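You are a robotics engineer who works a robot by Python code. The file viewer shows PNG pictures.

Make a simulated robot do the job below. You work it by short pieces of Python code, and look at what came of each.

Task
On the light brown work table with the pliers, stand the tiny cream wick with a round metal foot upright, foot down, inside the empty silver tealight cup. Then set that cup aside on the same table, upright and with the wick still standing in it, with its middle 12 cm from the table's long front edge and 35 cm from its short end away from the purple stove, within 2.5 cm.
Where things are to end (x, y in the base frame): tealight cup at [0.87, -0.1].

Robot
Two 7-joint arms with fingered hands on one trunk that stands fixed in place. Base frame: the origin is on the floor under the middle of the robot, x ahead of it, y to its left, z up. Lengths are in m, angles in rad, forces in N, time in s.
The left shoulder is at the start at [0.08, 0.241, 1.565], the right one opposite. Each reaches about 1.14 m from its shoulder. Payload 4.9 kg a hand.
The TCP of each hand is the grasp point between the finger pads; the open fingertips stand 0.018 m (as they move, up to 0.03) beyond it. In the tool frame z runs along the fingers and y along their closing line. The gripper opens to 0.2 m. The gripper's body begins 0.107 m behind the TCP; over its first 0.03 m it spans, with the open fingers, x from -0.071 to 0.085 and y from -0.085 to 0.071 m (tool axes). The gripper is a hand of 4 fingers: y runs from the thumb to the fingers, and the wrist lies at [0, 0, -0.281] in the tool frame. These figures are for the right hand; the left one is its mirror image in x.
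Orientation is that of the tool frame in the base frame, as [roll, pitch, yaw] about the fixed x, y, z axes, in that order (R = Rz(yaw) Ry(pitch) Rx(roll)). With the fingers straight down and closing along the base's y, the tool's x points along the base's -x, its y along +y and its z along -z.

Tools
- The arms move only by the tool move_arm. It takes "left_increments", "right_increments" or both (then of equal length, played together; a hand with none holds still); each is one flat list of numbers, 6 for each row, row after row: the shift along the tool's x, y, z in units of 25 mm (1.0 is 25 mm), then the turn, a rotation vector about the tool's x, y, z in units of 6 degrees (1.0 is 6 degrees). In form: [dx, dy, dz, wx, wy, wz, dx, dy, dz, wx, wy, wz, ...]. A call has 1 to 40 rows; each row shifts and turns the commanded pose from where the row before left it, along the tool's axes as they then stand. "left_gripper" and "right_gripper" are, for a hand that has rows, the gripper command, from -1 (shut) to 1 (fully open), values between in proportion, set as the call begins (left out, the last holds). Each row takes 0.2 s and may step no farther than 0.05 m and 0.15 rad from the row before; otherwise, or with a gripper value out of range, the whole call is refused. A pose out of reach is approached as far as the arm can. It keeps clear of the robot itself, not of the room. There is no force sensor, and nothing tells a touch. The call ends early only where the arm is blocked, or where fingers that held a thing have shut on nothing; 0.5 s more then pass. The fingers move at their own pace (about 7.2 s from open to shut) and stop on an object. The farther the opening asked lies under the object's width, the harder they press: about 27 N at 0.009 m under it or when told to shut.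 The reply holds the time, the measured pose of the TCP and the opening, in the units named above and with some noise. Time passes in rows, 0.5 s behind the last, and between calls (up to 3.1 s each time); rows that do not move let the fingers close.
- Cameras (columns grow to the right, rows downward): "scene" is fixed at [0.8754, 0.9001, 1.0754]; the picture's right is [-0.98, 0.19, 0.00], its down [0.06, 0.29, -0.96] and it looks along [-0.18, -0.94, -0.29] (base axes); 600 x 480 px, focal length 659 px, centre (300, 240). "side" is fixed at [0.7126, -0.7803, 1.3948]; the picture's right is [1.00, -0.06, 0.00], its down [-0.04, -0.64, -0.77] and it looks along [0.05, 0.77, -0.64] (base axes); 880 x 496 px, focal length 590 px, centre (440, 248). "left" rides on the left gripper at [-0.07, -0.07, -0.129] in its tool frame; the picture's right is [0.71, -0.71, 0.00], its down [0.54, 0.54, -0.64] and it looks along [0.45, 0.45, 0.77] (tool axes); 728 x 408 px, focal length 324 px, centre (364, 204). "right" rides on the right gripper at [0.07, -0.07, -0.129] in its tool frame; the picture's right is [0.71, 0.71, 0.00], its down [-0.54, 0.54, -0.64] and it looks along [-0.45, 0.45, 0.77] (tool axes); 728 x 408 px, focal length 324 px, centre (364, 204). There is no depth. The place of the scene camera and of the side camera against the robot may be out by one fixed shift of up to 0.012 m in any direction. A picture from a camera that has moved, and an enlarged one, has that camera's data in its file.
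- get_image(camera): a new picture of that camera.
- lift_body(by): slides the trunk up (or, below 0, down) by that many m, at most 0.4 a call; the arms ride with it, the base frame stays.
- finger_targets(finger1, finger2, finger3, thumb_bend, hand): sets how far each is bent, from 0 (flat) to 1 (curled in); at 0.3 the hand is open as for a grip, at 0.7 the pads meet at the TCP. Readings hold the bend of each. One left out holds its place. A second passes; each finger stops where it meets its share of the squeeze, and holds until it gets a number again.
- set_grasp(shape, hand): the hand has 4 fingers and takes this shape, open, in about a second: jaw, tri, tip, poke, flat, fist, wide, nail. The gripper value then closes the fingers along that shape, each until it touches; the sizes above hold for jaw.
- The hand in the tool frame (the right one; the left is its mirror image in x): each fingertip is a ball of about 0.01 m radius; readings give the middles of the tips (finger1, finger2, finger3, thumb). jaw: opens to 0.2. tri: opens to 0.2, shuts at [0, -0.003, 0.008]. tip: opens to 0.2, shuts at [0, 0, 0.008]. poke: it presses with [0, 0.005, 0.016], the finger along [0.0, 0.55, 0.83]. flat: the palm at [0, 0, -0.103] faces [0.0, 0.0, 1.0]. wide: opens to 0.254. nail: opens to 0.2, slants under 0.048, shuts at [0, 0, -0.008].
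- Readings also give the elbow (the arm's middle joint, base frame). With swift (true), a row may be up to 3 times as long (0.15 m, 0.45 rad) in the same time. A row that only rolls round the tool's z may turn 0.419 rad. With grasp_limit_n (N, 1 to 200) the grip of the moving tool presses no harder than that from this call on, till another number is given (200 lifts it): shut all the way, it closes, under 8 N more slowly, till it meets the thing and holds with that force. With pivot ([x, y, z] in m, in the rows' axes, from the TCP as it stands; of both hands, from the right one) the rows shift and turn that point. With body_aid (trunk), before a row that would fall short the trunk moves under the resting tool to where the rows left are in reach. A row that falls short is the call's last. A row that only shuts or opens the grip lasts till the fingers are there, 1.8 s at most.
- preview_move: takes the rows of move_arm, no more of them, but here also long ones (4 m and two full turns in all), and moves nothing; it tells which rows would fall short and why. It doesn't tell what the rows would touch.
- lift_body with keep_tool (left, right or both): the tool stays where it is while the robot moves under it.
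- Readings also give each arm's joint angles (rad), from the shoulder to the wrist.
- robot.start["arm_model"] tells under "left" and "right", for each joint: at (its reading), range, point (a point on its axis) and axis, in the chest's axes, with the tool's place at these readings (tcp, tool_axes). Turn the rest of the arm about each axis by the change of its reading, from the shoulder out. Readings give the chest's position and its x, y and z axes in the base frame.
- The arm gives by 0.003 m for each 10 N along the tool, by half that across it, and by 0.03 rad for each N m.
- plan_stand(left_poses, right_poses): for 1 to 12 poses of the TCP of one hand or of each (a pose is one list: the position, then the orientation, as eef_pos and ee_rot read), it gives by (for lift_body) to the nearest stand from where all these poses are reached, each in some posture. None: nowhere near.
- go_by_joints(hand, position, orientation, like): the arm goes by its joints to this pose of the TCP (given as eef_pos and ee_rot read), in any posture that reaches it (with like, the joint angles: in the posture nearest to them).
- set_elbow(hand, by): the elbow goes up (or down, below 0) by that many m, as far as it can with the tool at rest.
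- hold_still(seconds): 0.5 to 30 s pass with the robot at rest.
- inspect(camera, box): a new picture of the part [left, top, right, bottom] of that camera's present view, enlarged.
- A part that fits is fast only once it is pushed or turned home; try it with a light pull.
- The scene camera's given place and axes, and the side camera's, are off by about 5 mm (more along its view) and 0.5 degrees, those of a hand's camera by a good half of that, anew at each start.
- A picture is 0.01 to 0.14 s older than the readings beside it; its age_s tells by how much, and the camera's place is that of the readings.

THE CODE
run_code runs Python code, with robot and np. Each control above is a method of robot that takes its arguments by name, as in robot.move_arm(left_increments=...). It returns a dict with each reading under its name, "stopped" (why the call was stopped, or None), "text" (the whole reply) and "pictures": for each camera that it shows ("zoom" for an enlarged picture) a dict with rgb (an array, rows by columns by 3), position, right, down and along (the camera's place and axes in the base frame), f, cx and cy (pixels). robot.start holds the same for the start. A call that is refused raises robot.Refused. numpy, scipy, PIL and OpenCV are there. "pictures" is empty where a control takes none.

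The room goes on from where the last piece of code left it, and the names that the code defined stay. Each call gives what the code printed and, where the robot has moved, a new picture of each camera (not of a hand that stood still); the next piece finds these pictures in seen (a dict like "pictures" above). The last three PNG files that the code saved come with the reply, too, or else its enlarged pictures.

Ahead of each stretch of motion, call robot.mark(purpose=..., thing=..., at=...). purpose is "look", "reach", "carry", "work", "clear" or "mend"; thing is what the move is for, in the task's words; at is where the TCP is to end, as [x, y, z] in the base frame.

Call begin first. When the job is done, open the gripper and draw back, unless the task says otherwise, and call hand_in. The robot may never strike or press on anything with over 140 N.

Request:
begin()

```text
The code runs in /workdir/runs/start0.
clock: 0.0
left_eef_pos: [0.5289, 0.2566, 0.9362]
left_ee_rot: [3.141, -0.003, -3.141]
left_grip_width: 0.1998
left_shape: jaw
left_bend: [0.3, 0.3, 0.3, 0.3]
left_fingertips: [[-0.1094, 0.0003, 0.0079], [0.0001, 0.1097, 0.0078], [0.1102, -0.0002, 0.0081], [0.0005, -0.1097, 0.0076]]
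left_joint angles: [0.045, 0.003, -0.01, 1.911, 0.0, -1.913, 1.536]
left_elbow: [0.1234, 0.2401, 1.1209]
right_eef_pos: [0.5186, -0.2747, 0.9757]
right_ee_rot: [3.141, 0.001, -3.141]
right_grip_width: 0.1998
right_shape: jaw
right_bend: [0.3, 0.3, 0.3, 0.3]
right_fingertips: [[0.1096, -0.0004, 0.008], [0.0001, 0.1088, 0.0087], [-0.1096, 0.0006, 0.0084], [0.0002, -0.1102, 0.0078]]
right_joint angles: [0.023, 0.01, 0.056, 2.005, 0.0, -2.011, -1.649]
right_elbow: [0.1272, -0.2438, 1.1194]
trunk travel left (down, up): [-0.583, 0.257]
chest position: [0.0036, -0.0003, 1.5651]
chest axes: [[1.0, -0.0002, -0.0028], [0.0002, 1.0, 0.0001], [0.0028, -0.0001, 1.0]]
at 0 s; pictures: scene, right, left, side
```

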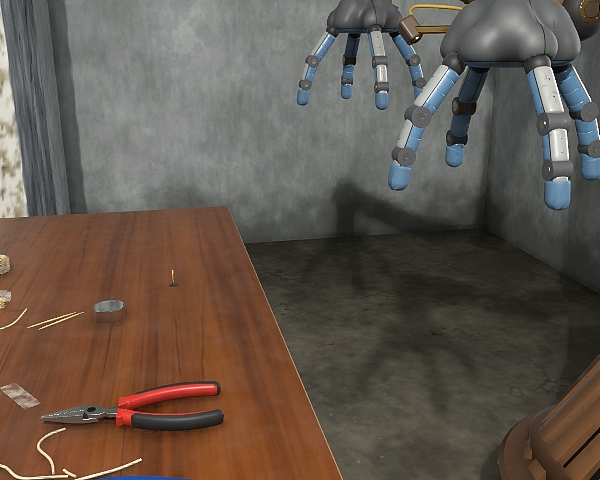

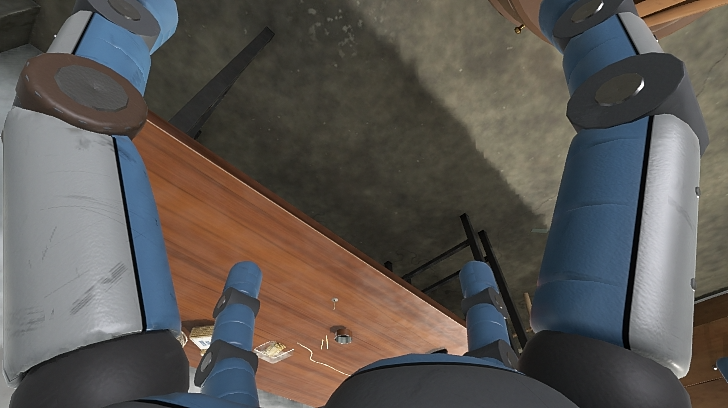

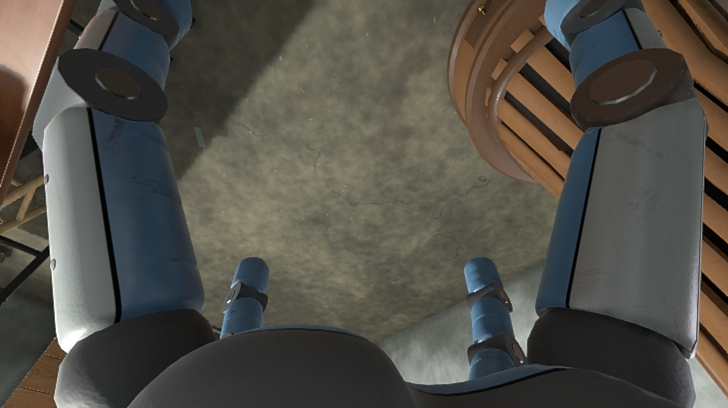

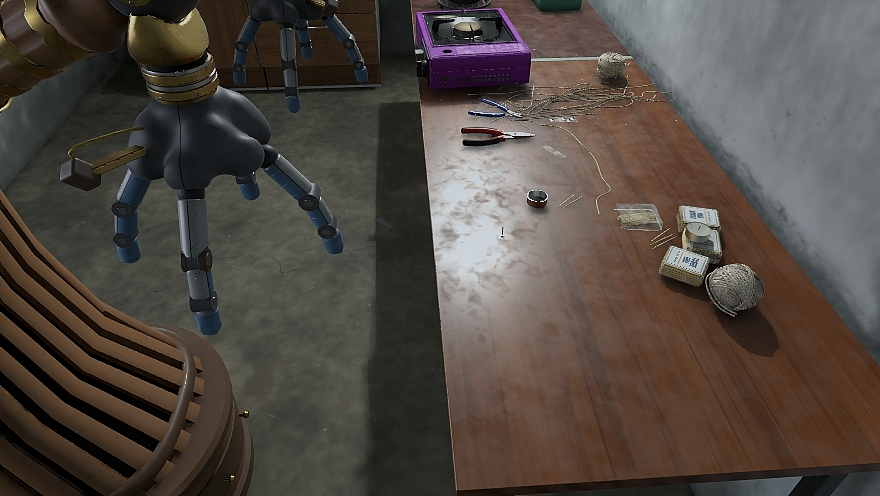

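```python
import json
print(robot.start.keys())
for k,v in robot.start['pictures'].items():
    print(k,{a:(b if a!='rgb' else b.shape) for a,b in v.items()})
print(robot.start['arm_model'])
from PIL import Image
def save(p,name,s=1):
    im=Image.fromarray(np.asarray(p['rgb']).astype(np.uint8))
    if s!=1: im=im.resize((int(im.width*s),int(im.height*s)),Image.LANCZOS)
    im.save(name)
def info(p): print({a:(b if a!='rgb' else b.shape) for a,b in p.items()})
z1=robot.inspect(camera='scene',box=[85,250,195,338])['pictures']['zoom']; info(z1); save(z1,'z1.png')
z2=robot.inspect(camera='side',box=[470,175,590,255])['pictures']['zoom']; info(z2); save(z2,'z2.png')
z3=robot.inspect(camera='right',box=[300,285,400,355])['pictures']['zoom']; info(z3); save(z3,'z3.png')
```

```text
dict_keys(['stopped', 'text', 'clock', 'left_eef_pos', 'left_ee_rot', 'left_grip_width', 'left_shape', 'left_bend', 'left_fingertips', 'left_joint angles', 'left_elbow', 'right_eef_pos', 'right_ee_rot', 'right_grip_width', 'right_shape', 'right_bend', 'right_fingertips', 'right_joint angles', 'right_elbow', 'trunk travel left (down, up)', 'chest position', 'chest axes', 'pictures', 'arm_model'])
scene {'position': array([0.8754, 0.9001, 1.0754]), 'right': array([-0.9817,  0.1906,  0.    ]), 'down': array([ 0.0562,  0.2893, -0.9556]), 'along': array([-0.1822, -0.9381, -0.2947]), 'f': 659.4, 'cx': 300.0, 'cy': 240.0, 'age_s': 0.089, 'rgb': (480, 600, 3)}
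right {'position': array([ 0.449 , -0.3451,  1.105 ]), 'right': array([-0.7069,  0.7073, -0.0008]), 'down': array([0.5413, 0.5418, 0.6431]), 'along': array([ 0.4552,  0.4541, -0.7659]), 'f': 323.7, 'cx': 364.0, 'cy': 204.0, 'age_s': 0.042, 'rgb': (408, 728, 3)}
left {'position': array([0.5987, 0.1858, 1.0645]), 'right': array([-7.078e-01, -7.064e-01, -5.000e-04]), 'down': array([-0.5404,  0.5411,  0.6444]), 'along': array([-0.455 ,  0.4564, -0.7647]), 'f': 323.7, 'cx': 364.0, 'cy': 204.0, 'age_s': 0.022, 'rgb': (408, 728, 3)}
side {'position': array([ 0.7126, -0.7803,  1.3948]), 'right': array([ 0.9981, -0.0608,  0.    ]), 'down': array([-0.039 , -0.6406, -0.7669]), 'along': array([ 0.0467,  0.7655, -0.6418]), 'f': 589.6, 'cx': 440.0, 'cy': 248.0, 'age_s': 0.083, 'rgb': (496, 880, 3)}
{'left': {'at': [0.0459, 0.00401, -0.01134, 1.91096, 0.0, -1.91306, 1.53606], 'range': [[-1.8675, 1.8675], [-1.15192, 2.16421], [-2.56563, 2.56563], [0.03491, 2.56563], [-2.86234, 2.86234], [-2.00713, 2.00713], [-3.00197, 3.00197]], 'point': [[0.0754, 0.241, 0.1106], [0.0757, 0.241, 0.0003], [0.0766, 0.2411, -0.1338], [0.1201, 0.2425, -0.4466], [0.2583, 0.2473, -0.4406], [0.5221, 0.2564, -0.3452], [0.5224, 0.2564, -0.4152]], 'axis': [[-0.0028, 0.0001, 1.0], [0.0459, -0.9989, 0.0002], [-0.0067, -0.0001, 1.0], [0.0346, -0.9994, 0.0001], [-0.9399, -0.0326, -0.34], [0.0346, -0.9994, 0.0002], [-0.0046, 0.0, 1.0]], 'slides': [False, False, False, False, False, False, False], 'tcp': [0.5234, 0.2564, -0.6259], 'tool_axes': [[-1.0, 0.0002, -0.0046], [0.0002, 1.0, 0.0], [0.0046, 0.0, -1.0]]}, 'right': {'at': [0.02251, 0.00977, 0.05603, 2.00503, -0.00052, -2.01114, -1.64934], 'range': [[-1.8675, 1.8675], [-1.15192, 2.16421], [-2.56563, 2.56563], [0.03491, 2.56563], [-2.86234, 2.86234], [-2.00713, 2.00713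], [-3.00197, 3.00197]], 'point': [[0.0754, -0.2408, 0.1107], [0.0757, -0.2408, 0.0004], [0.0774, -0.2409, -0.1338], [0.1226, -0.2442, -0.4463], [0.2592, -0.255, -0.4265], [0.5115, -0.2749, -0.3053], [0.512, -0.275, -0.3753]], 'axis': [[0.0028, -0.0001, -1.0], [-0.0225, -0.9997, 0.0], [0.0125, -0.0003, -0.9999], [-0.0785, -0.9969, -0.0007], [0.899, -0.0711, 0.4321], [-0.0787, -0.9969, -0.0002], [0.0065, -0.0003, -1.0]], 'slides': [False, False, False, False, False, False, False], 'tcp': [0.5133, -0.275, -0.586], 'tool_axes': [[-1.0, 0.0002, -0.0065], [0.0002, 1.0, -0.0003], [0.0065, -0.0003, -1.0]]}}
{'position': array([0.8754, 0.9001, 1.0754]), 'right': array([-0.9817,  0.1906,  0.    ]), 'down': array([ 0.0562,  0.2893, -0.9556]), 'along': array([-0.1822, -0.9381, -0.2947]), 'f': 3596.7, 'cx': 1172.7, 'cy': -54.5, 'age_s': 0.089, 'rgb': (480, 600, 3)}
{'position': array([ 0.7126, -0.7803,  1.3948]), 'right': array([ 0.9981, -0.0608,  0.    ]), 'down': array([-0.039 , -0.6406, -0.7669]), 'along': array([ 0.0467,  0.7655, -0.6418]), 'f': 3655.5, 'cx': -118.0, 'cy': 452.6, 'age_s': 0.083, 'rgb': (496, 880, 3)}
{'position': array([ 0.449 , -0.3451,  1.105 ]), 'right': array([-0.7069,  0.7073, -0.0008]), 'down': array([0.5413, 0.5418, 0.6431]), 'along': array([ 0.4552,  0.4541, -0.7659]), 'f': 1886.6, 'cx': 445.6, 'cy': -472.1, 'age_s': 0.042, 'rgb': (408, 728, 3)}
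at 0 s; pictures: z1.png, z2.png, z3.png
```

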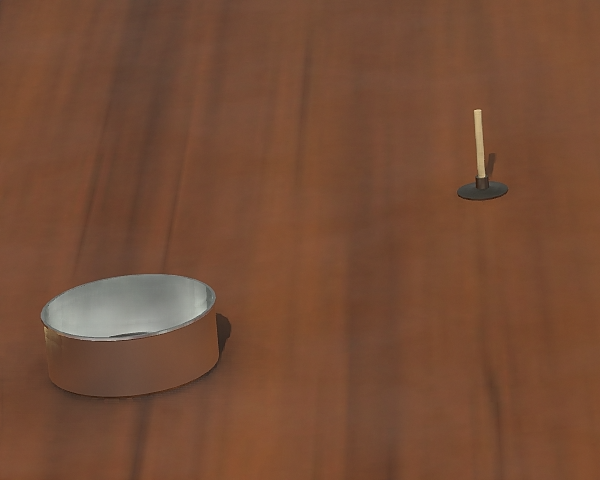

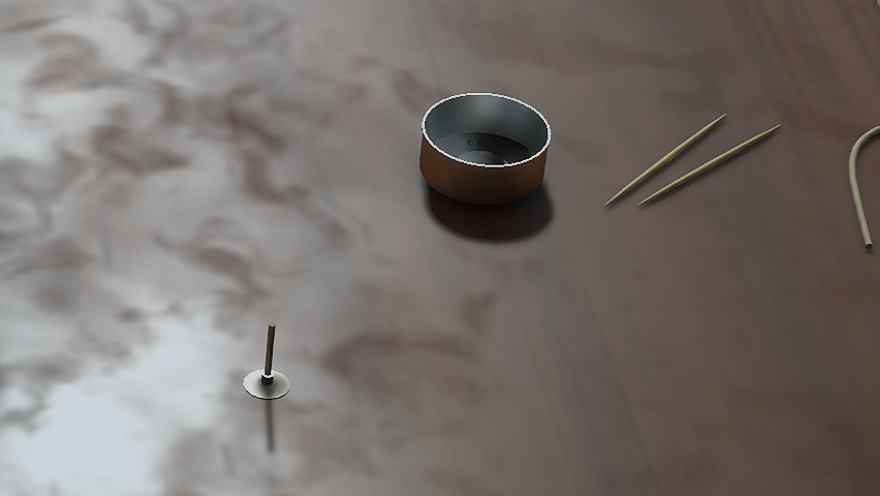

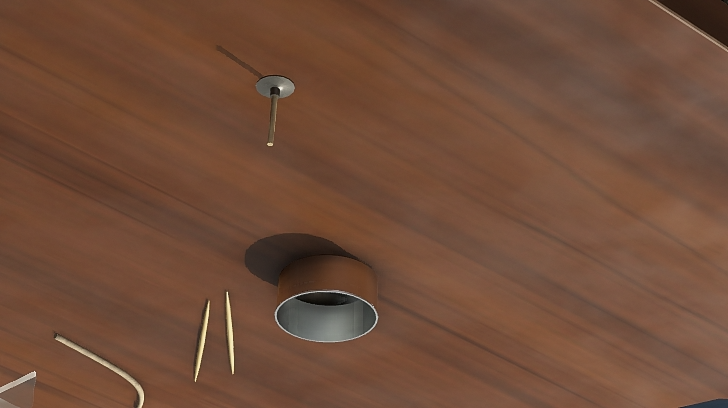

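```python
def ray(p,u,v):
    d=np.array(p['along'])+np.array(p['right'])*(u-p['cx'])/p['f']+np.array(p['down'])*(v-p['cy'])/p['f']
    return np.array(p['position']),d/np.linalg.norm(d)
def tri(obs):
    A=np.zeros((3,3));b=np.zeros(3);R=[ray(*o) for o in obs]
    for o,d in R:
        M=np.eye(3)-np.outer(d,d);A+=M;b+=M@o
    x=np.linalg.solve(A,b)
    return x.round(4),[round(float(np.linalg.norm(np.cross(x-o,d))),4) for o,d in R]
def proj(p,x):
    d=np.array(x)-p['position'];z=d@p['along']
    return np.array([p['cx']+p['f']*(d@p['right'])/z,p['cy']+p['f']*(d@p['down'])/z])
def onz(p,u,v,z):
    o,d=ray(p,u,v);return o+d*(z-o[2])/d[2]
O={'foot':[(z1,483,191),(z2,266.5,385),(z3,275.5,86.5)],'top':[(z1,478,110),(z2,272,324),(z3,270,144.5)],'rim':[(z1,128.5,307),(z2,486,130),(z3,326.5,316)]}
for k,o in O.items():
    print(k,tri(o),tri(o[:2]),tri(o[1:]),tri([o[0],o[2]]))
for nm,p,w,k in [('cup',z1,175,'rim'),('cup',z2,129,'rim'),('cup',z3,103,'rim'),('foot',z1,51,'foot'),('foot',z2,46,'foot'),('wick',z1,7.5,'top')]:
    x=tri(O[k])[0];print(nm,w/p['f']*((x-p['position'])@p['along']))
S=robot.start['pictures']
for z in (0.73,0.74,0.75):
    print(z,[onz(S['side'],u,v,z).round(3) for u,v in [(457,490),(420,100),(879,467),(640,60)]],[onz(S['scene'],u,v,z).round(3) for u,v in [(228,207),(343,479)]])
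```

```text
foot (array([0.8785, 0.0109, 0.742 ]), [0.0063, 0.0109, 0.0069]) (array([0.8778, 0.0215, 0.7429]), [0.0068, 0.0068]) (array([ 0.8656, -0.0049,  0.7569]), [0.0052, 0.0052]) (array([0.8839, 0.0067, 0.7379]), [0.001, 0.001])
top (array([0.8785, 0.0105, 0.7641]), [0.0063, 0.0109, 0.0069]) (array([0.8779, 0.0216, 0.7649]), [0.0068, 0.0068]) (array([ 0.8658, -0.005 ,  0.7781]), [0.0054, 0.0054]) (array([0.8839, 0.0063, 0.7601]), [0.0011, 0.0011])
rim (array([0.9587, 0.1105, 0.7569]), [0.0056, 0.0111, 0.0079]) (array([0.9573, 0.1224, 0.7583]), [0.0059, 0.0059]) (array([0.9439, 0.0913, 0.7712]), [0.006, 0.006]) (array([0.9643, 0.1056, 0.7529]), [0.0007, 0.0007])
cup 0.03986890170155976
cup 0.038917187583093975
cup 0.038517893867274465
foot 0.013213273467345066
foot 0.01299121756804815
wick 0.001930329989990825
0.73 [array([ 0.754, -0.432,  0.73 ]), array([0.746, 0.593, 0.73 ]), array([ 1.269, -0.434,  0.73 ]), array([1.378, 0.808, 0.73 ])] [array([ 0.767, -0.462,  0.73 ]), array([0.754, 0.458, 0.73 ])]
0.74 [array([ 0.753, -0.437,  0.74 ]), array([0.746, 0.573, 0.74 ]), array([ 1.26, -0.44,  0.74]), array([1.368, 0.784, 0.74 ])] [array([ 0.77 , -0.422,  0.74 ]), array([0.757, 0.471, 0.74 ])]
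0.75 [array([ 0.753, -0.443,  0.75 ]), array([0.745, 0.552, 0.75 ]), array([ 1.252, -0.445,  0.75 ]), array([1.358, 0.76 , 0.75 ])] [array([ 0.773, -0.383,  0.75 ]), array([0.761, 0.483, 0.75 ])]
at 0 s; pictures: none, as the robot has not moved
```

```python
from scipy.spatial.transform import Rotation as Rot
R0=np.diag([-1.,1,-1])
def ori(az,tilt):
    # fingers lean forward (away from the robot) by tilt, heading az
    return Rot.from_euler('z',az,degrees=True).as_matrix()@Rot.from_euler('y',-tilt,degrees=True).as_matrix()@R0
def pose(p,R): return list(map(float,p))+list(map(float,Rot.from_matrix(R).as_euler('xyz')))
print(ori(0,10)[:,2])
for t in (0,5,8,10,12,15,20,25,30):
    P=[pose([0.882,0.008,0.77],ori(-12,t)),pose([0.963,0.108,0.77],ori(-12,t)),pose([0.963,0.108,0.81],ori(-12,t)),pose([0.87,-0.1,0.76],ori(-12,t))]
    print(t,'L',robot.plan_stand(left_poses=P)['text'],'| R',robot.plan_stand(right_poses=P)['text'])
a=robot.inspect(camera='scene',box=[370,40,600,224])['pictures']['zoom'];save(a,'z1.png')
a=robot.inspect(camera='scene',box=[360,130,460,210])['pictures']['zoom'];save(a,'z2.png')
a=robot.inspect(camera='side',box=[90,140,360,345])['pictures']['zoom'];save(a,'z3.png')
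```

```text
[ 0.17364818  0.         -0.98480775]
0 L by: None | R by: None
5 L by: None | R by: None
8 L by: None | R by: None
10 L by: None | R by: None
12 L by: None | R by: None
15 L by: None | R by: None
20 L by: -0.5 | R by: None
25 L by: -0.5 | R by: None
30 L by: -0.5 | R by: None
at 0 s; pictures: scene, side, z1.png, z2.png, z3.png
```

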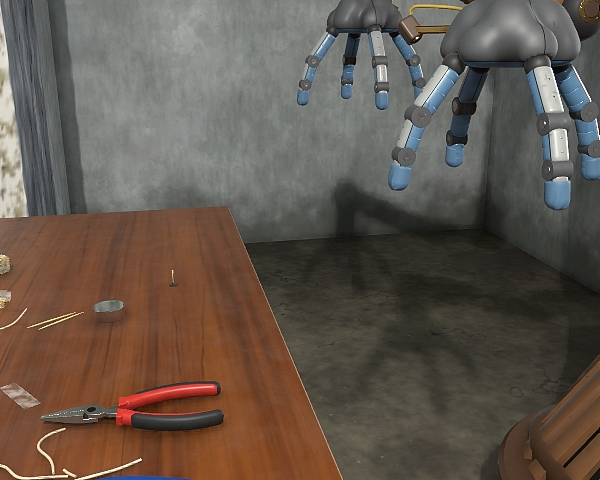

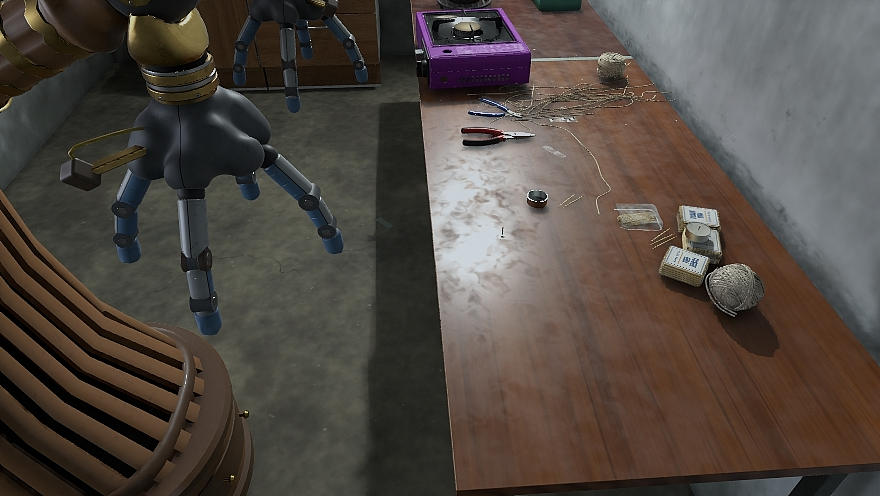

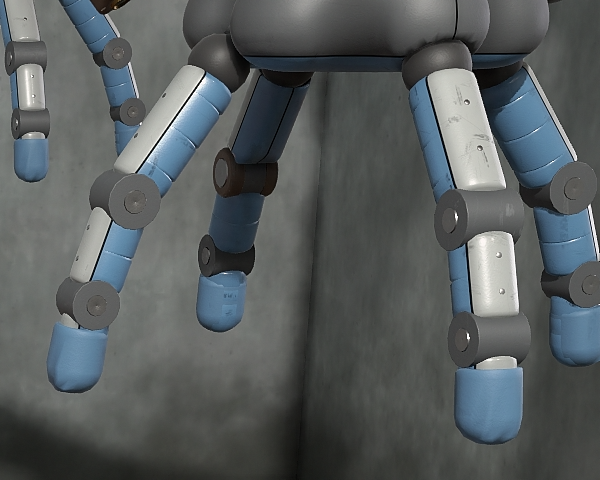

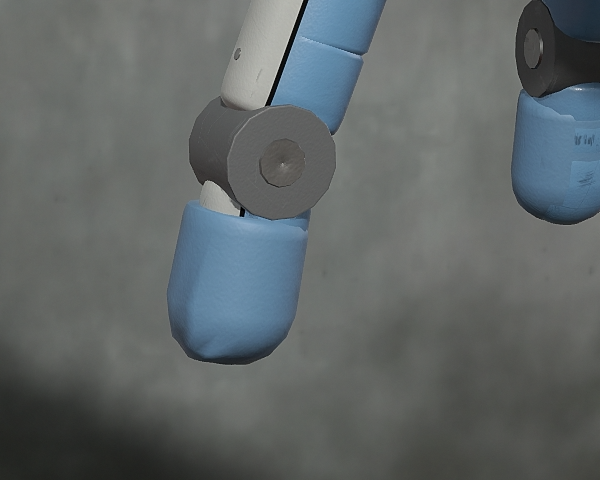

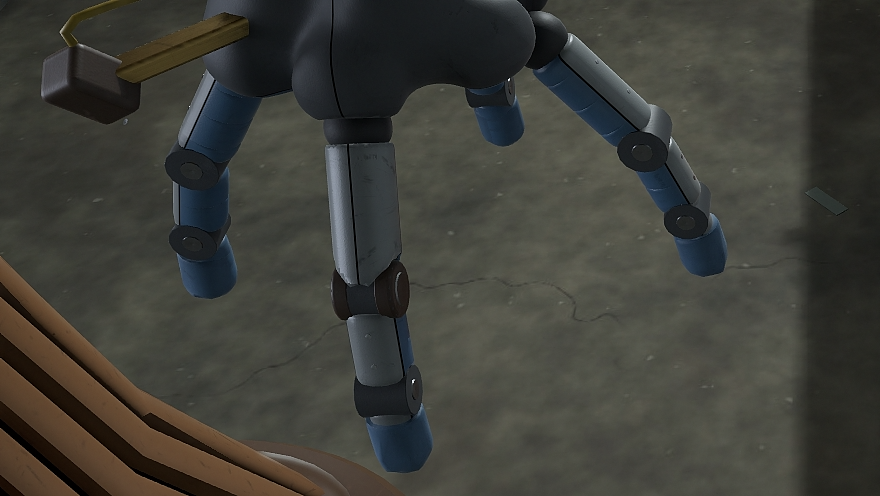

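```python
for nm,p,az in [('wick',[0.882,0.008,0.772],-16),('cup',[0.963,0.108,0.775],-9),('cupup',[0.963,0.108,0.80],-9),('goal',[0.87,-0.1,0.765],-23)]:
    out=[]
    for t in (0,3,6,8,10,12,14,15,16,17,18,20,25,30,35,40,45):
        r=robot.plan_stand(left_poses=[pose(p,ori(az,t))])
        out.append((t,r['text'][4:]))
    print(nm,out)
AM=robot.start['arm_model']['left']
def fk(q,M=AM):
    R=np.eye(3);t=np.zeros(3);pts=[]
    for i in range(7):
        a=np.array(M['axis'][i]);a=a/np.linalg.norm(a);p=np.array(M['point'][i])
        pts.append(R@p+t)
        Ri=Rot.from_rotvec(a*(q[i]-M['at'][i])).as_matrix()
        t=R@(p-Ri@p)+t;R=R@Ri
    return R@np.array(M['tcp'])+t,R@np.array(M['tool_axes']).T,pts
for e in (0.035,0.19,0.4,0.5,0.6,0.7,0.8,1.0):
    q=list(AM['at']);q[3]=e;_,_,pts=fk(q);print(e,np.linalg.norm(pts[5]-pts[1]))
```

```text
wick [(0, 'None'), (3, '-0.5'), (6, '-0.5'), (8, '-0.5'), (10, '-0.5'), (12, '-0.5'), (14, '-0.5'), (15, '-0.5'), (16, '-0.5'), (17, '-0.5'), (18, '-0.5'), (20, '-0.5'), (25, '-0.5'), (30, '-0.5'), (35, '-0.4'), (40, '-0.4'), (45, '-0.4')]
cup [(0, 'None'), (3, 'None'), (6, 'None'), (8, 'None'), (10, 'None'), (12, 'None'), (14, 'None'), (15, '-0.5'), (16, '-0.5'), (17, '-0.5'), (18, '-0.5'), (20, '-0.5'), (25, '-0.5'), (30, '-0.5'), (35, '-0.5'), (40, '-0.5'), (45, '-0.5')]
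cupup [(0, 'None'), (3, 'None'), (6, 'None'), (8, 'None'), (10, 'None'), (12, 'None'), (14, 'None'), (15, '-0.5'), (16, '-0.5'), (17, '-0.4'), (18, '-0.4'), (20, '-0.4'), (25, '-0.5'), (30, '-0.5'), (35, '-0.5'), (40, '-0.5'), (45, '-0.5')]
goal [(0, 'None'), (3, 'None'), (6, 'None'), (8, 'None'), (10, '-0.5'), (12, '-0.5'), (14, '-0.5'), (15, '-0.5'), (16, '-0.5'), (17, '-0.5'), (18, '-0.5'), (20, '-0.5'), (25, '-0.5'), (30, '-0.5'), (35, '-0.5'), (40, '-0.5'), (45, '-0.4')]
0.035 0.8612603877220512
0.19 0.8639263745817051
0.4 0.859279958168408
0.5 0.853738949854314
0.6 0.8460675638504274
0.7 0.8362850715538651
0.8 0.8244160529286785
1.0 0.7945429424646651
at 0 s; pictures: scene, side
```

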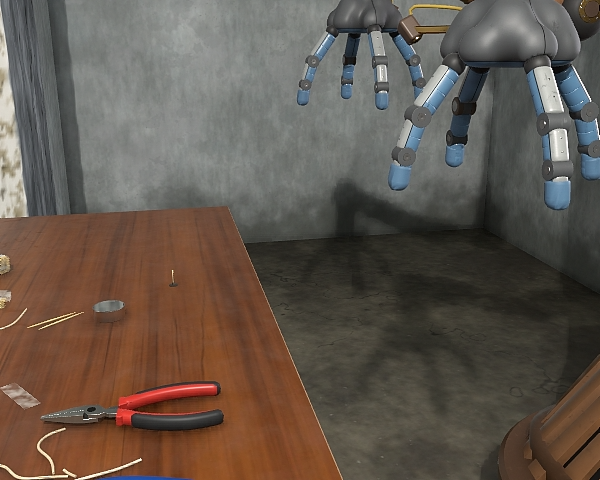

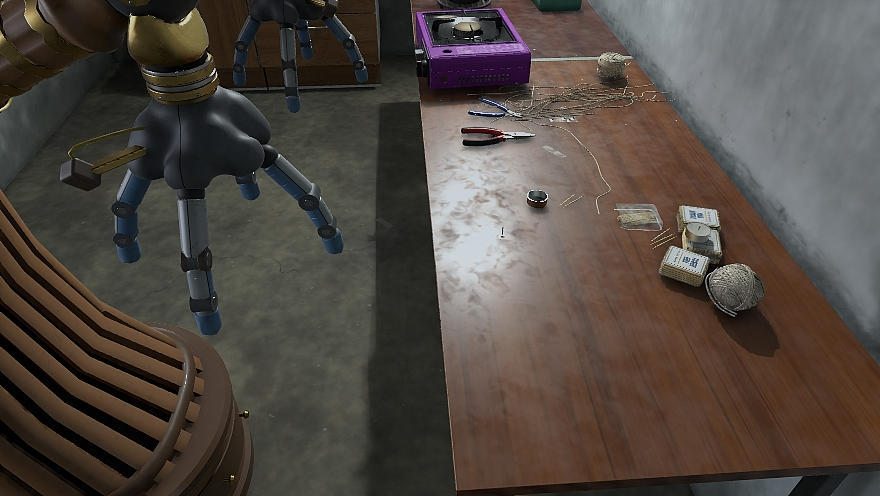

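```python
def rad_at(p,u,v,zs):
    return [round(float(np.hypot(*onz(p,u,v,z)[:2])),3) for z in zs]
zs=[0.1,0.2,0.3,0.4,0.5,0.55,0.6,0.7,0.8]
print(zs)
for uv in [(0,190),(30,225),(60,260),(100,303),(130,320),(180,328),(215,350),(232,385),(252,450)]:
    print('side',uv,rad_at(S['side'],*uv,zs))
for uv in [(599,356),(575,383),(555,405),(530,415),(500,450)]:
    print('scene',uv,rad_at(S['scene'],*uv,zs))
for uv in [(447,70),(470,140),(510,178),(560,200),(720,330)]:
    print('left',uv,rad_at(S['left'],*uv,zs))
for nm,x in [('elbow',[0.127,-0.244,0.62]),('elbow_low',[0.127,-0.244,0.55]),('tip',[0.41,-0.275,0.46])]:
    print(nm,proj(S['side'],x),proj(S['scene'],x),proj(S['left'],x))
save(S['side'],'z1.png',1.6)
```

```text
[0.1, 0.2, 0.3, 0.4, 0.5, 0.55, 0.6, 0.7, 0.8]
side (0, 190) [1.499, 1.302, 1.106, 0.909, 0.713, 0.615, 0.517, 0.323, 0.138]
side (30, 225) [1.18, 1.008, 0.837, 0.665, 0.495, 0.411, 0.327, 0.167, 0.09]
side (60, 260) [0.907, 0.757, 0.608, 0.459, 0.314, 0.243, 0.177, 0.099, 0.184]
side (100, 303) [0.619, 0.494, 0.372, 0.255, 0.155, 0.127, 0.128, 0.203, 0.314]
side (130, 320) [0.505, 0.395, 0.29, 0.202, 0.157, 0.164, 0.191, 0.276, 0.378]
side (180, 328) [0.445, 0.357, 0.285, 0.242, 0.243, 0.262, 0.289, 0.363, 0.451]
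side (215, 350) [0.381, 0.325, 0.291, 0.289, 0.319, 0.343, 0.372, 0.442, 0.52]
side (232, 385) [0.314, 0.295, 0.301, 0.331, 0.379, 0.408, 0.439, 0.506, 0.579]
side (252, 450) [0.306, 0.338, 0.38, 0.43, 0.484, 0.513, 0.542, 0.603, 0.665]
scene (599, 356) [0.895, 0.681, 0.469, 0.27, 0.144, 0.175, 0.253, 0.451, 0.661]
scene (575, 383) [0.693, 0.506, 0.33, 0.196, 0.212, 0.277, 0.358, 0.537, 0.725]
scene (555, 405) [0.561, 0.399, 0.263, 0.209, 0.289, 0.357, 0.434, 0.598, 0.77]
scene (530, 415) [0.515, 0.374, 0.272, 0.26, 0.347, 0.411, 0.482, 0.635, 0.797]
scene (500, 450) [0.403, 0.322, 0.302, 0.355, 0.455, 0.514, 0.578, 0.713, 0.854]
left (447, 70) [0.316, 0.341, 0.369, 0.398, 0.43, 0.446, 0.463, 0.497, 0.532]
left (470, 140) [0.315, 0.302, 0.305, 0.321, 0.349, 0.366, 0.386, 0.431, 0.481]
left (510, 178) [0.398, 0.335, 0.287, 0.263, 0.268, 0.282, 0.301, 0.355, 0.422]
left (560, 200) [0.539, 0.436, 0.339, 0.257, 0.206, 0.201, 0.212, 0.27, 0.356]
left (720, 330) [2.108, 1.828, 1.547, 1.267, 0.988, 0.849, 0.71, 0.438, 0.193]
elbow [ 26.76124639 431.13569797] [553.50514394 270.48704162] [940.00552546 -34.5432236 ]
elbow_low [ 46.8233924  456.44840444] [549.67248949 302.35255565] [865.17765296 -38.99205887]
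tip [238.29150505 493.51007888] [412.22398714 346.95039385] [ 804.18495975 -310.47837709]
at 0 s; pictures: z1.png
```

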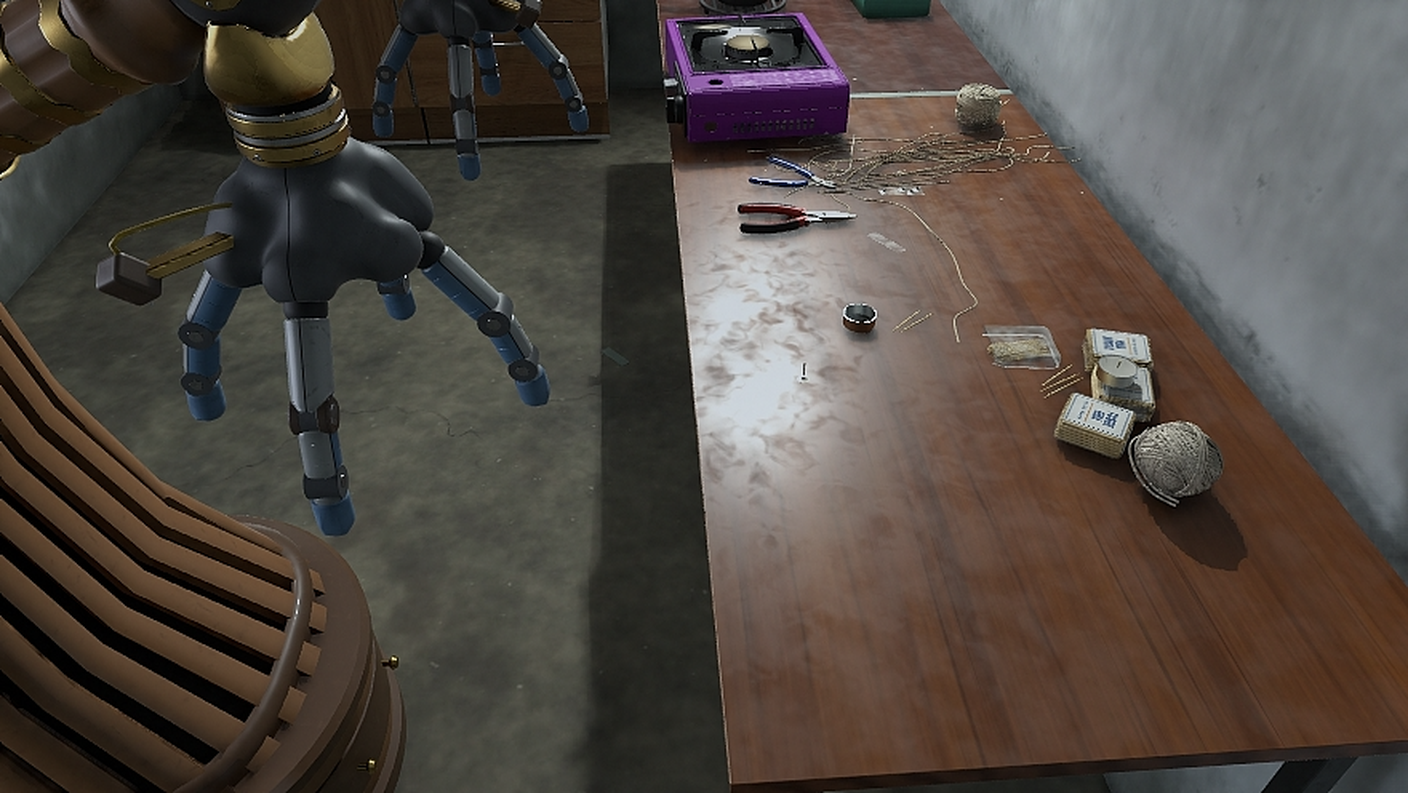

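```python
a=robot.inspect(camera='side',box=[640,195,780,300])['pictures']['zoom'];save(a,'z1.png')
robot.mark(purpose='reach',thing='wick',at=[0.882,0.008,0.772])
r=robot.set_grasp(shape='tip',hand='left');print(r['text'])
```

```text
clock: 0.9
left_eef_pos: [0.5289, 0.2569, 0.9366]
left_ee_rot: [3.141, -0.003, -3.141]
left_grip_width: 0.1998
left_shape: tip
left_bend: [0.0, 0.3, 0.0, 0.3]
left_fingertips: [[-0.144, 0.0006, -0.0121], [0.0001, 0.1097, 0.0078], [0.1438, -0.0001, -0.0125], [0.0005, -0.1097, 0.0076]]
left_joint angles: [0.045, 0.005, -0.01, 1.911, 0.0, -1.915, 1.536]
left_elbow: [0.1215, 0.2432, 1.1168]
right_eef_pos: [0.5187, -0.2745, 0.976]
right_ee_rot: [3.141, -0.001, -3.141]
right_grip_width: 0.1998
right_shape: jaw
right_bend: [0.3, 0.3, 0.3, 0.3]
right_fingertips: [[0.1096, -0.0004, 0.008], [0.0001, 0.1088, 0.0087], [-0.1096, 0.0006, 0.0084], [0.0002, -0.1102, 0.0078]]
right_joint angles: [0.023, 0.01, 0.056, 2.005, 0.0, -2.012, -1.649]
right_elbow: [0.1272, -0.2438, 1.1194]
trunk travel left (down, up): [-0.583, 0.257]
chest position: [0.0036, -0.0003, 1.5651]
chest axes: [[1.0, 0.0, -0.0028], [0.0, 1.0, 0.0001], [0.0028, -0.0001, 1.0]]
at 1 s; pictures: scene, side, z1.png
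```

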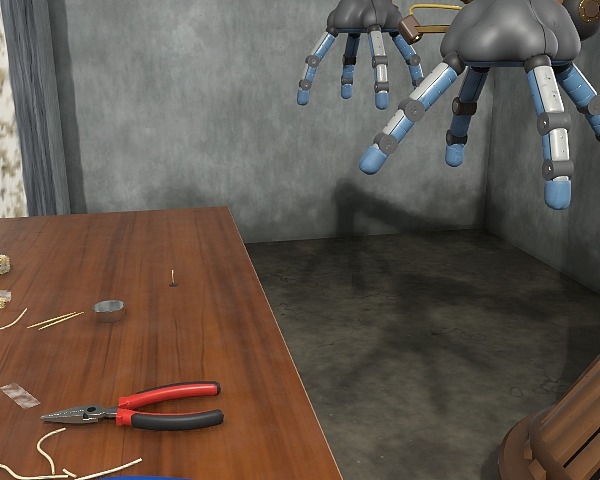

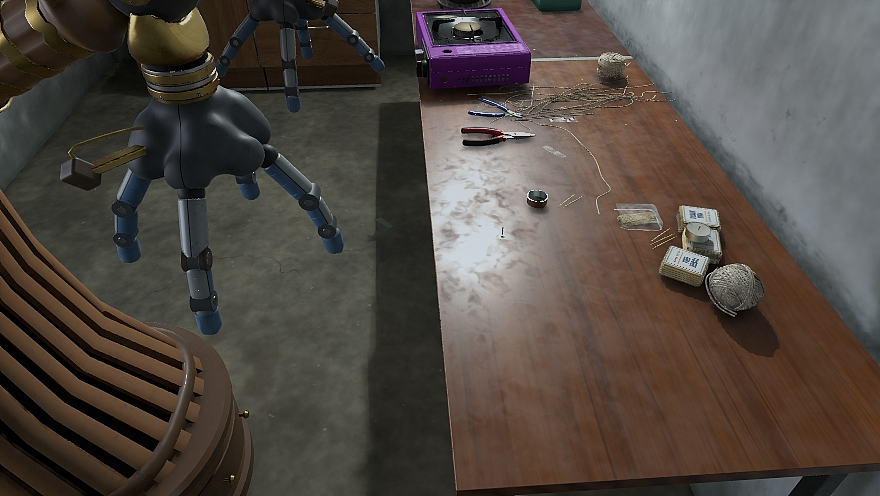

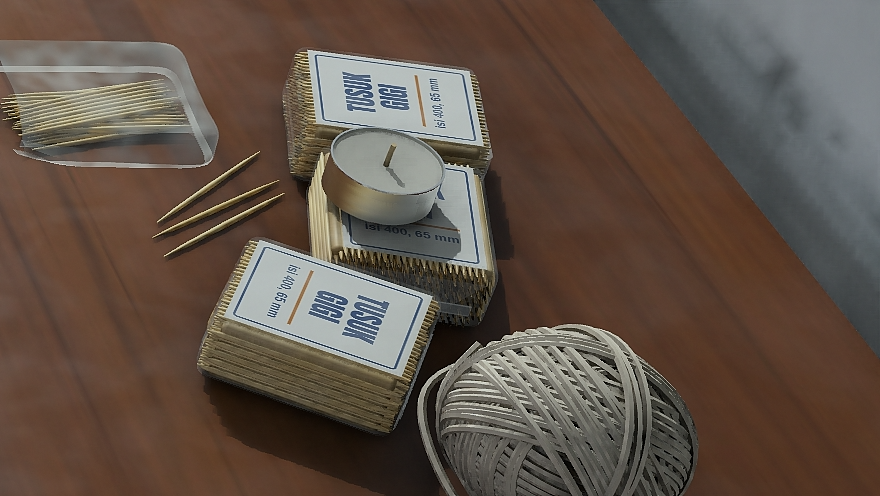

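```python
def cur(r,h='left'):
    return np.array(r[h+'_eef_pos'],float),Rot.from_euler('xyz',r[h+'_ee_rot']).as_matrix()
def rows_from(poses):
    out=[]
    for (p0,Ra),(p1,Rb) in zip(poses[:-1],poses[1:]):
        out+=list(Ra.T@(p1-p0)/0.025)+list(np.degrees(Rot.from_matrix(Ra.T@Rb).as_rotvec())/6)
    return [float(x) for x in out]
def line(p0,Ra,p1,Rb,n,ease=True):
    rv=Rot.from_matrix(Ra.T@Rb).as_rotvec();P=[]
    for i in range(n+1):
        s=i/n
        if ease: s=s*s*(3-2*s)
        P.append((np.array(p0)+(np.array(p1)-np.array(p0))*s,Ra@Rot.from_rotvec(rv*s).as_matrix()))
    return P
p,R=cur(r)
for t in (4,6,7,8,9,10,11,12,14):
    Rg=ori(-9,t);pg=np.array([0.963,0.107,0.755+0.52])-Rg[:,2]*0.008
    q=robot.preview_move(left_increments=rows_from(line(p,R,pg,Rg,16,False)))
    print(t,q['text'])
print(q.keys())
```

```text
4 left hand would fall short: row 16 (row 16: the arm is stretched; short by 0.008 m and 0.0 rad; no clear posture reaches the last pose from here; it does with the tool turned by [-0.035, -0.262, 0.0] rad about the base axes; with body_aid the robot looks for a place from which the rows are in reach)
left fingertips at the last pose, as now bent (base frame): [[1.101, 0.084, 1.307], [0.978, 0.215, 1.276], [0.817, 0.129, 1.286], [0.943, -0.002, 1.276]]
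6 every row is in reach
left fingertips at the last pose, as now bent (base frame): [[1.1, 0.084, 1.312], [0.978, 0.215, 1.277], [0.817, 0.129, 1.281], [0.943, -0.002, 1.277]]
7 every row is in reach
left fingertips at the last pose, as now bent (base frame): [[1.099, 0.085, 1.314], [0.978, 0.215, 1.276], [0.817, 0.129, 1.278], [0.943, -0.002, 1.277]]
8 every row is in reach
left fingertips at the last pose, as now bent (base frame): [[1.099, 0.085, 1.317], [0.978, 0.215, 1.276], [0.817, 0.129, 1.276], [0.943, -0.002, 1.276]]
9 every row is in reach
left fingertips at the last pose, as now bent (base frame): [[1.098, 0.085, 1.319], [0.978, 0.215, 1.276], [0.817, 0.129, 1.273], [0.944, -0.002, 1.276]]
10 every row is in reach
left fingertips at the last pose, as now bent (base frame): [[1.097, 0.085, 1.321], [0.978, 0.215, 1.276], [0.817, 0.129, 1.271], [0.944, -0.002, 1.276]]
11 every row is in reach
left fingertips at the last pose, as now bent (base frame): [[1.096, 0.085, 1.324], [0.978, 0.215, 1.276], [0.817, 0.129, 1.268], [0.943, -0.002, 1.277]]
12 every row is in reach
left fingertips at the last pose, as now bent (base frame): [[1.096, 0.085, 1.326], [0.978, 0.215, 1.276], [0.818, 0.129, 1.265], [0.943, -0.002, 1.276]]
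14 every row is in reach
left fingertips at the last pose, as now bent (base frame): [[1.094, 0.085, 1.331], [0.978, 0.215, 1.276], [0.818, 0.129, 1.261], [0.944, -0.002, 1.276]]
dict_keys(['stopped', 'text', 'every row is in reach', 'left fingertips at the last pose, as now bent (base frame)', 'pictures'])
at 1 s; pictures: scene, side
```

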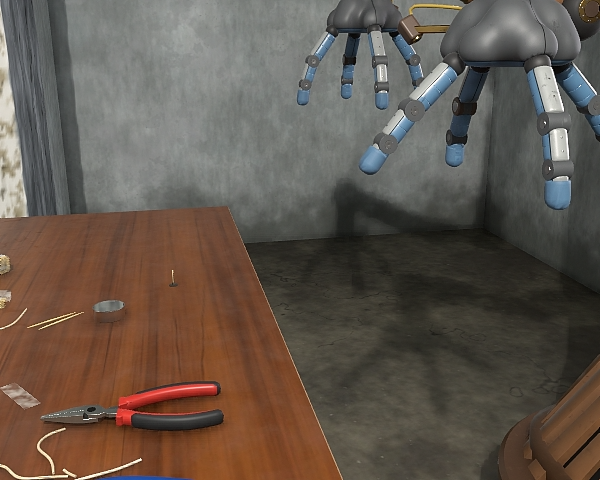

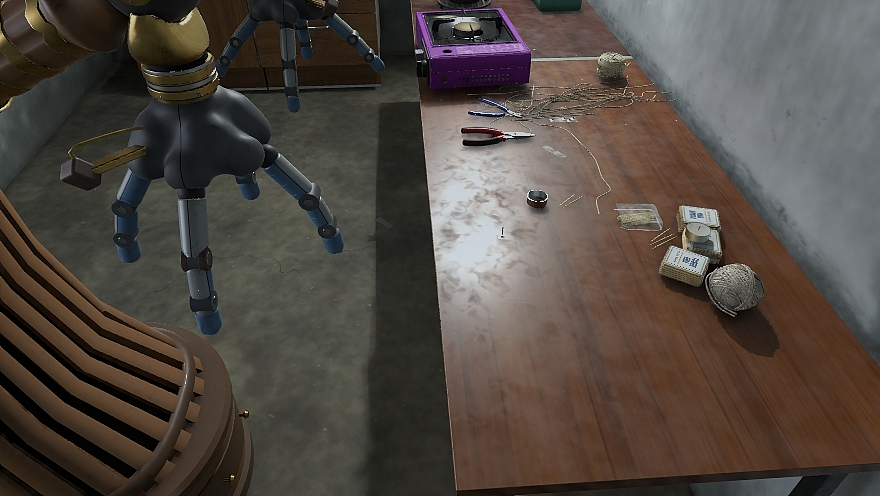

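```python
def show(r,h='left'):
    p,R=cur(r)
    print('stopped',r['stopped'],'t',r['clock'],'pos',p,'rot',r['left_ee_rot'],'w',r['left_grip_width'])
    print(' tips',r['left_fingertips'],'bend',r['left_bend'])
    print(' tips base',(p+np.array(r['left_fingertips'])@R.T).round(4).tolist())
    print(' q',r['left_joint angles'],'elbow',r['left_elbow'],'chest',r['chest position'])
p,R=cur(r)
Rc=ori(-12,9);pc=np.array([0.86,0.02,0.94])
rows=rows_from(line(p,R,pc,Rc,18))
print(robot.preview_move(left_increments=rows)['text'])
r=robot.move_arm(left_increments=rows,left_gripper=-0.7);show(r)
```

```text
every row is in reach
left fingertips at the last pose, as now bent (base frame): [[0.995, -0.01, 0.976], [0.882, 0.127, 0.933], [0.717, 0.049, 0.93], [0.836, -0.089, 0.933]]
stopped None t 5.6 pos [0.8583 0.0189 0.9409] rot [3.136, 0.159, 2.934] w 0.0303
 tips [[-0.1454, 0.0002, -0.0134], [-0.0002, 0.0256, 0.0081], [0.1463, 0.0008, -0.013], [0.0009, -0.024, 0.0086]] bend [0.0, 0.64, 0.0, 0.64]
 tips base [[0.9967, -0.0101, 0.9772], [0.865, 0.0437, 0.9331], [0.7151, 0.0498, 0.9306], [0.8538, -0.0046, 0.9321]]
 q [-0.243, 0.803, -0.115, 0.719, 0.059, -1.358, 1.684] elbow [0.4166, 0.1524, 1.2853] chest [0.0062, -0.0012, 1.5651]
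at 6 s; pictures: scene, left, side
```

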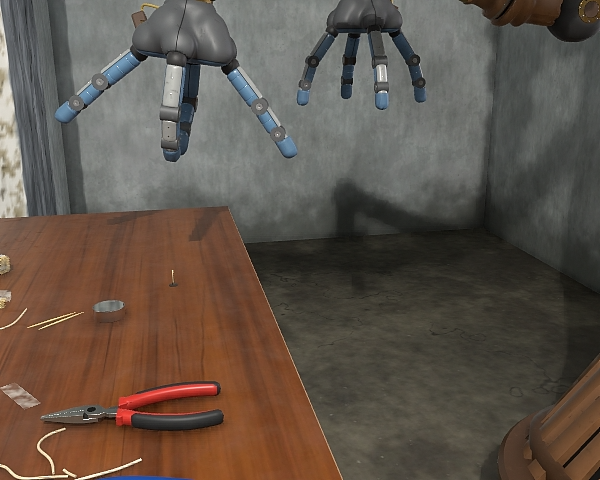

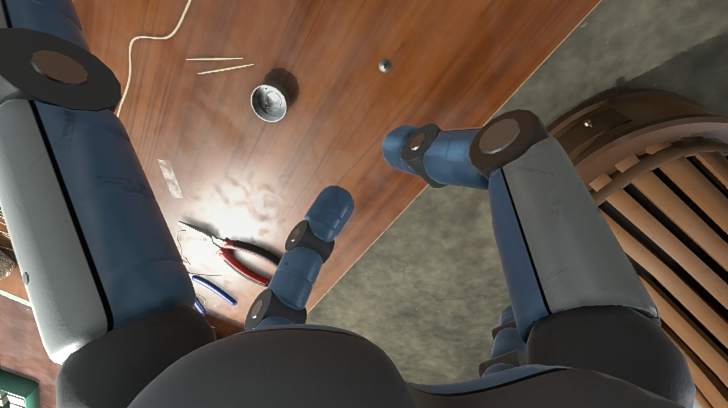

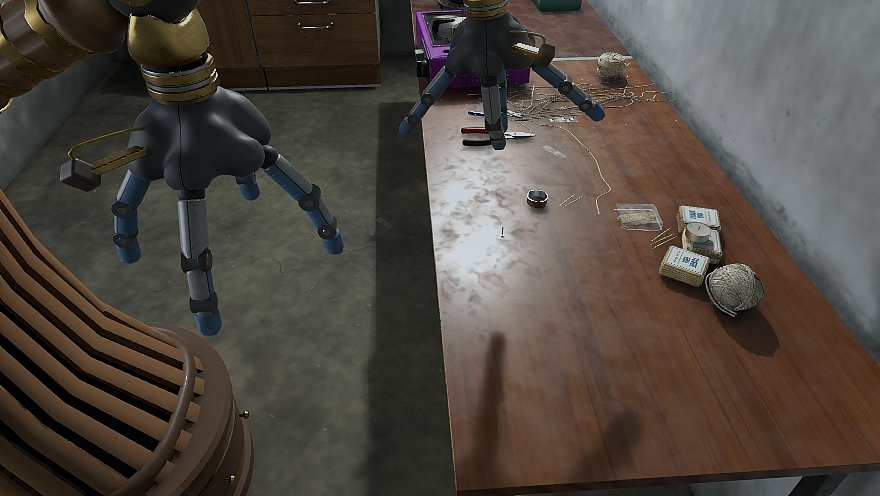

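```python
def zoom(cam,u,v,w):
    H={'left':408/728,'right':408/728,'side':496/880,'scene':480/600}[cam]
    h=w*H
    return robot.inspect(camera=cam,box=[int(round(u-w/2)),int(round(v-h/2)),int(round(u+w/2)),int(round(v+h/2))])['pictures']['zoom']
for i in range(3):
    g=robot.get_image(camera='left');info(g['pictures']['left'])
print(g['text'])
A={'r':r,'full':g['pictures']['left']}
A['wick']=zoom('left',384,66,120);A['cup']=zoom('left',270,100,120);A['tips']=zoom('left',365,175,240)
save(A['wick'],'z1.png');save(A['cup'],'z2.png');save(A['tips'],'z3.png')
A['scene']=zoom('scene',175,110,270);A['side']=zoom('side',500,100,240)
info(A['wick'])
```

```text
{'position': array([ 0.8918, -0.0606,  1.0785]), 'right': array([-0.8274, -0.5493, -0.1168]), 'down': array([-0.5141,  0.6575,  0.5508]), 'along': array([-0.2257,  0.5158, -0.8264]), 'f': 323.7, 'cx': 364.0, 'cy': 204.0, 'age_s': 0.052, 'rgb': (408, 728, 3)}
{'position': array([ 0.8918, -0.0606,  1.0785]), 'right': array([-0.8274, -0.5493, -0.1168]), 'down': array([-0.5141,  0.6575,  0.5508]), 'along': array([-0.2257,  0.5158, -0.8264]), 'f': 323.7, 'cx': 364.0, 'cy': 204.0, 'age_s': 0.052, 'rgb': (408, 728, 3)}
{'position': array([ 0.8918, -0.0606,  1.0785]), 'right': array([-0.8274, -0.5493, -0.1168]), 'down': array([-0.5141,  0.6575,  0.5508]), 'along': array([-0.2257,  0.5158, -0.8264]), 'f': 323.7, 'cx': 364.0, 'cy': 204.0, 'age_s': 0.052, 'rgb': (408, 728, 3)}
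taken
{'position': array([ 0.8918, -0.0606,  1.0785]), 'right': array([-0.8274, -0.5493, -0.1168]), 'down': array([-0.5141,  0.6575,  0.5508]), 'along': array([-0.2257,  0.5158, -0.8264]), 'f': 1942.0, 'cx': 244.0, 'cy': 1032.0, 'age_s': 0.052, 'rgb': (408, 728, 3)}
at 6 s; pictures: z1.png, z2.png, z3.png
```

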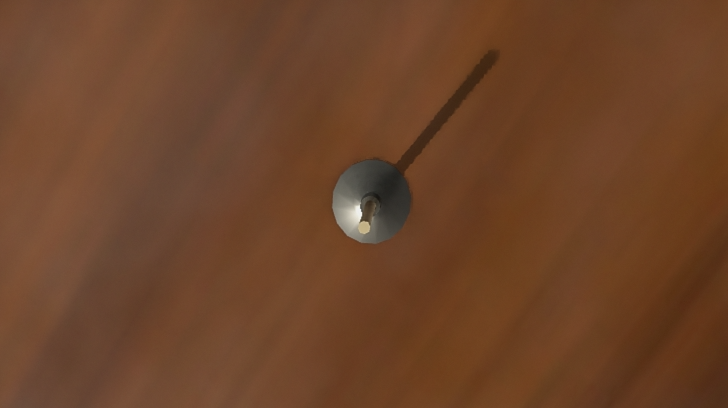

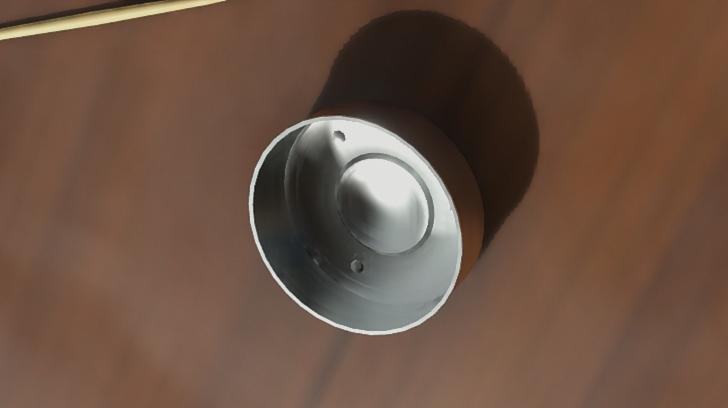

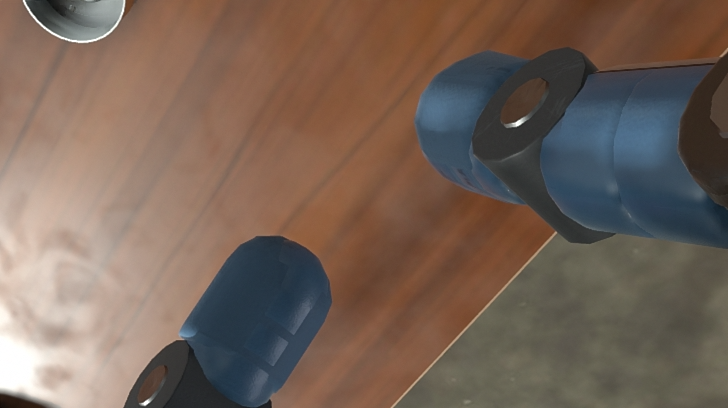

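```python
O['foot'].append((A['wick'],372,201));O['top'].append((A['wick'],364,227));O['rim'].append((A['cup'],356,225))
for k,o in O.items(): print(k,tri(o),tri([o[0],o[2],o[3]]),tri(o[2:]))
r=robot.lift_body(by=-0.39,keep_tool='left');show(r);print(r['text'][-400:])
```

```text
foot (array([0.8762, 0.0061, 0.7432]), [0.0096, 0.0112, 0.0042, 0.0056]) (array([0.879 , 0.0034, 0.739 ]), [0.0059, 0.0015, 0.0064]) (array([8.735e-01, 3.000e-04, 7.451e-01]), [0.001, 0.001])
top (array([0.8762, 0.0056, 0.7652]), [0.0096, 0.0113, 0.0041, 0.0055]) (array([0.879 , 0.003 , 0.7612]), [0.0059, 0.0013, 0.0063]) (array([0.8736, 0.    , 0.7668]), [0.0009, 0.0009])
rim (array([0.9559, 0.1047, 0.7569]), [0.0094, 0.0123, 0.0045, 0.0077]) (array([0.9592, 0.102 , 0.7526]), [0.006, 0.0026, 0.0073]) (array([0.9505, 0.0947, 0.7615]), [0.0005, 0.0005])
stopped None t 10.6 pos [0.8566 0.0206 0.9419] rot [3.136, 0.159, 2.934] w 0.0303
 tips [[-0.1454, 0.0002, -0.0134], [-0.0002, 0.0256, 0.0081], [0.1463, 0.0008, -0.013], [0.0009, -0.024, 0.0086]] bend [0.0, 0.64, 0.0, 0.64]
 tips base [[0.995, -0.0084, 0.9782], [0.8633, 0.0454, 0.9341], [0.7134, 0.0515, 0.9316], [0.8521, -0.0029, 0.9331]]
 q [-0.216, 0.958, -0.126, 1.185, 0.091, -1.976, 1.703] elbow [0.4604, 0.1524, 1.0359] chest [0.0041, -0.0012, 1.2592]

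right_fingertips: [[0.1096, -0.0004, 0.008], [0.0001, 0.1088, 0.0087], [-0.1096, 0.0006, 0.0084], [0.0002, -0.1102, 0.0078]]
right_joint angles: [0.066, 0.009, 0.012, 2.009, 0.0, -2.012, -1.648]
right_elbow: [0.1238, -0.2443, 0.8112]
trunk travel left (down, up): [-0.277, 0.563]
chest position: [0.0041, -0.0012, 1.2592]
chest axes: [[1.0, 0.0, -0.0044], [0.0, 1.0, 0.0008], [0.0044, -0.0008, 1.0]]
at 11 s; pictures: scene, right, side
```

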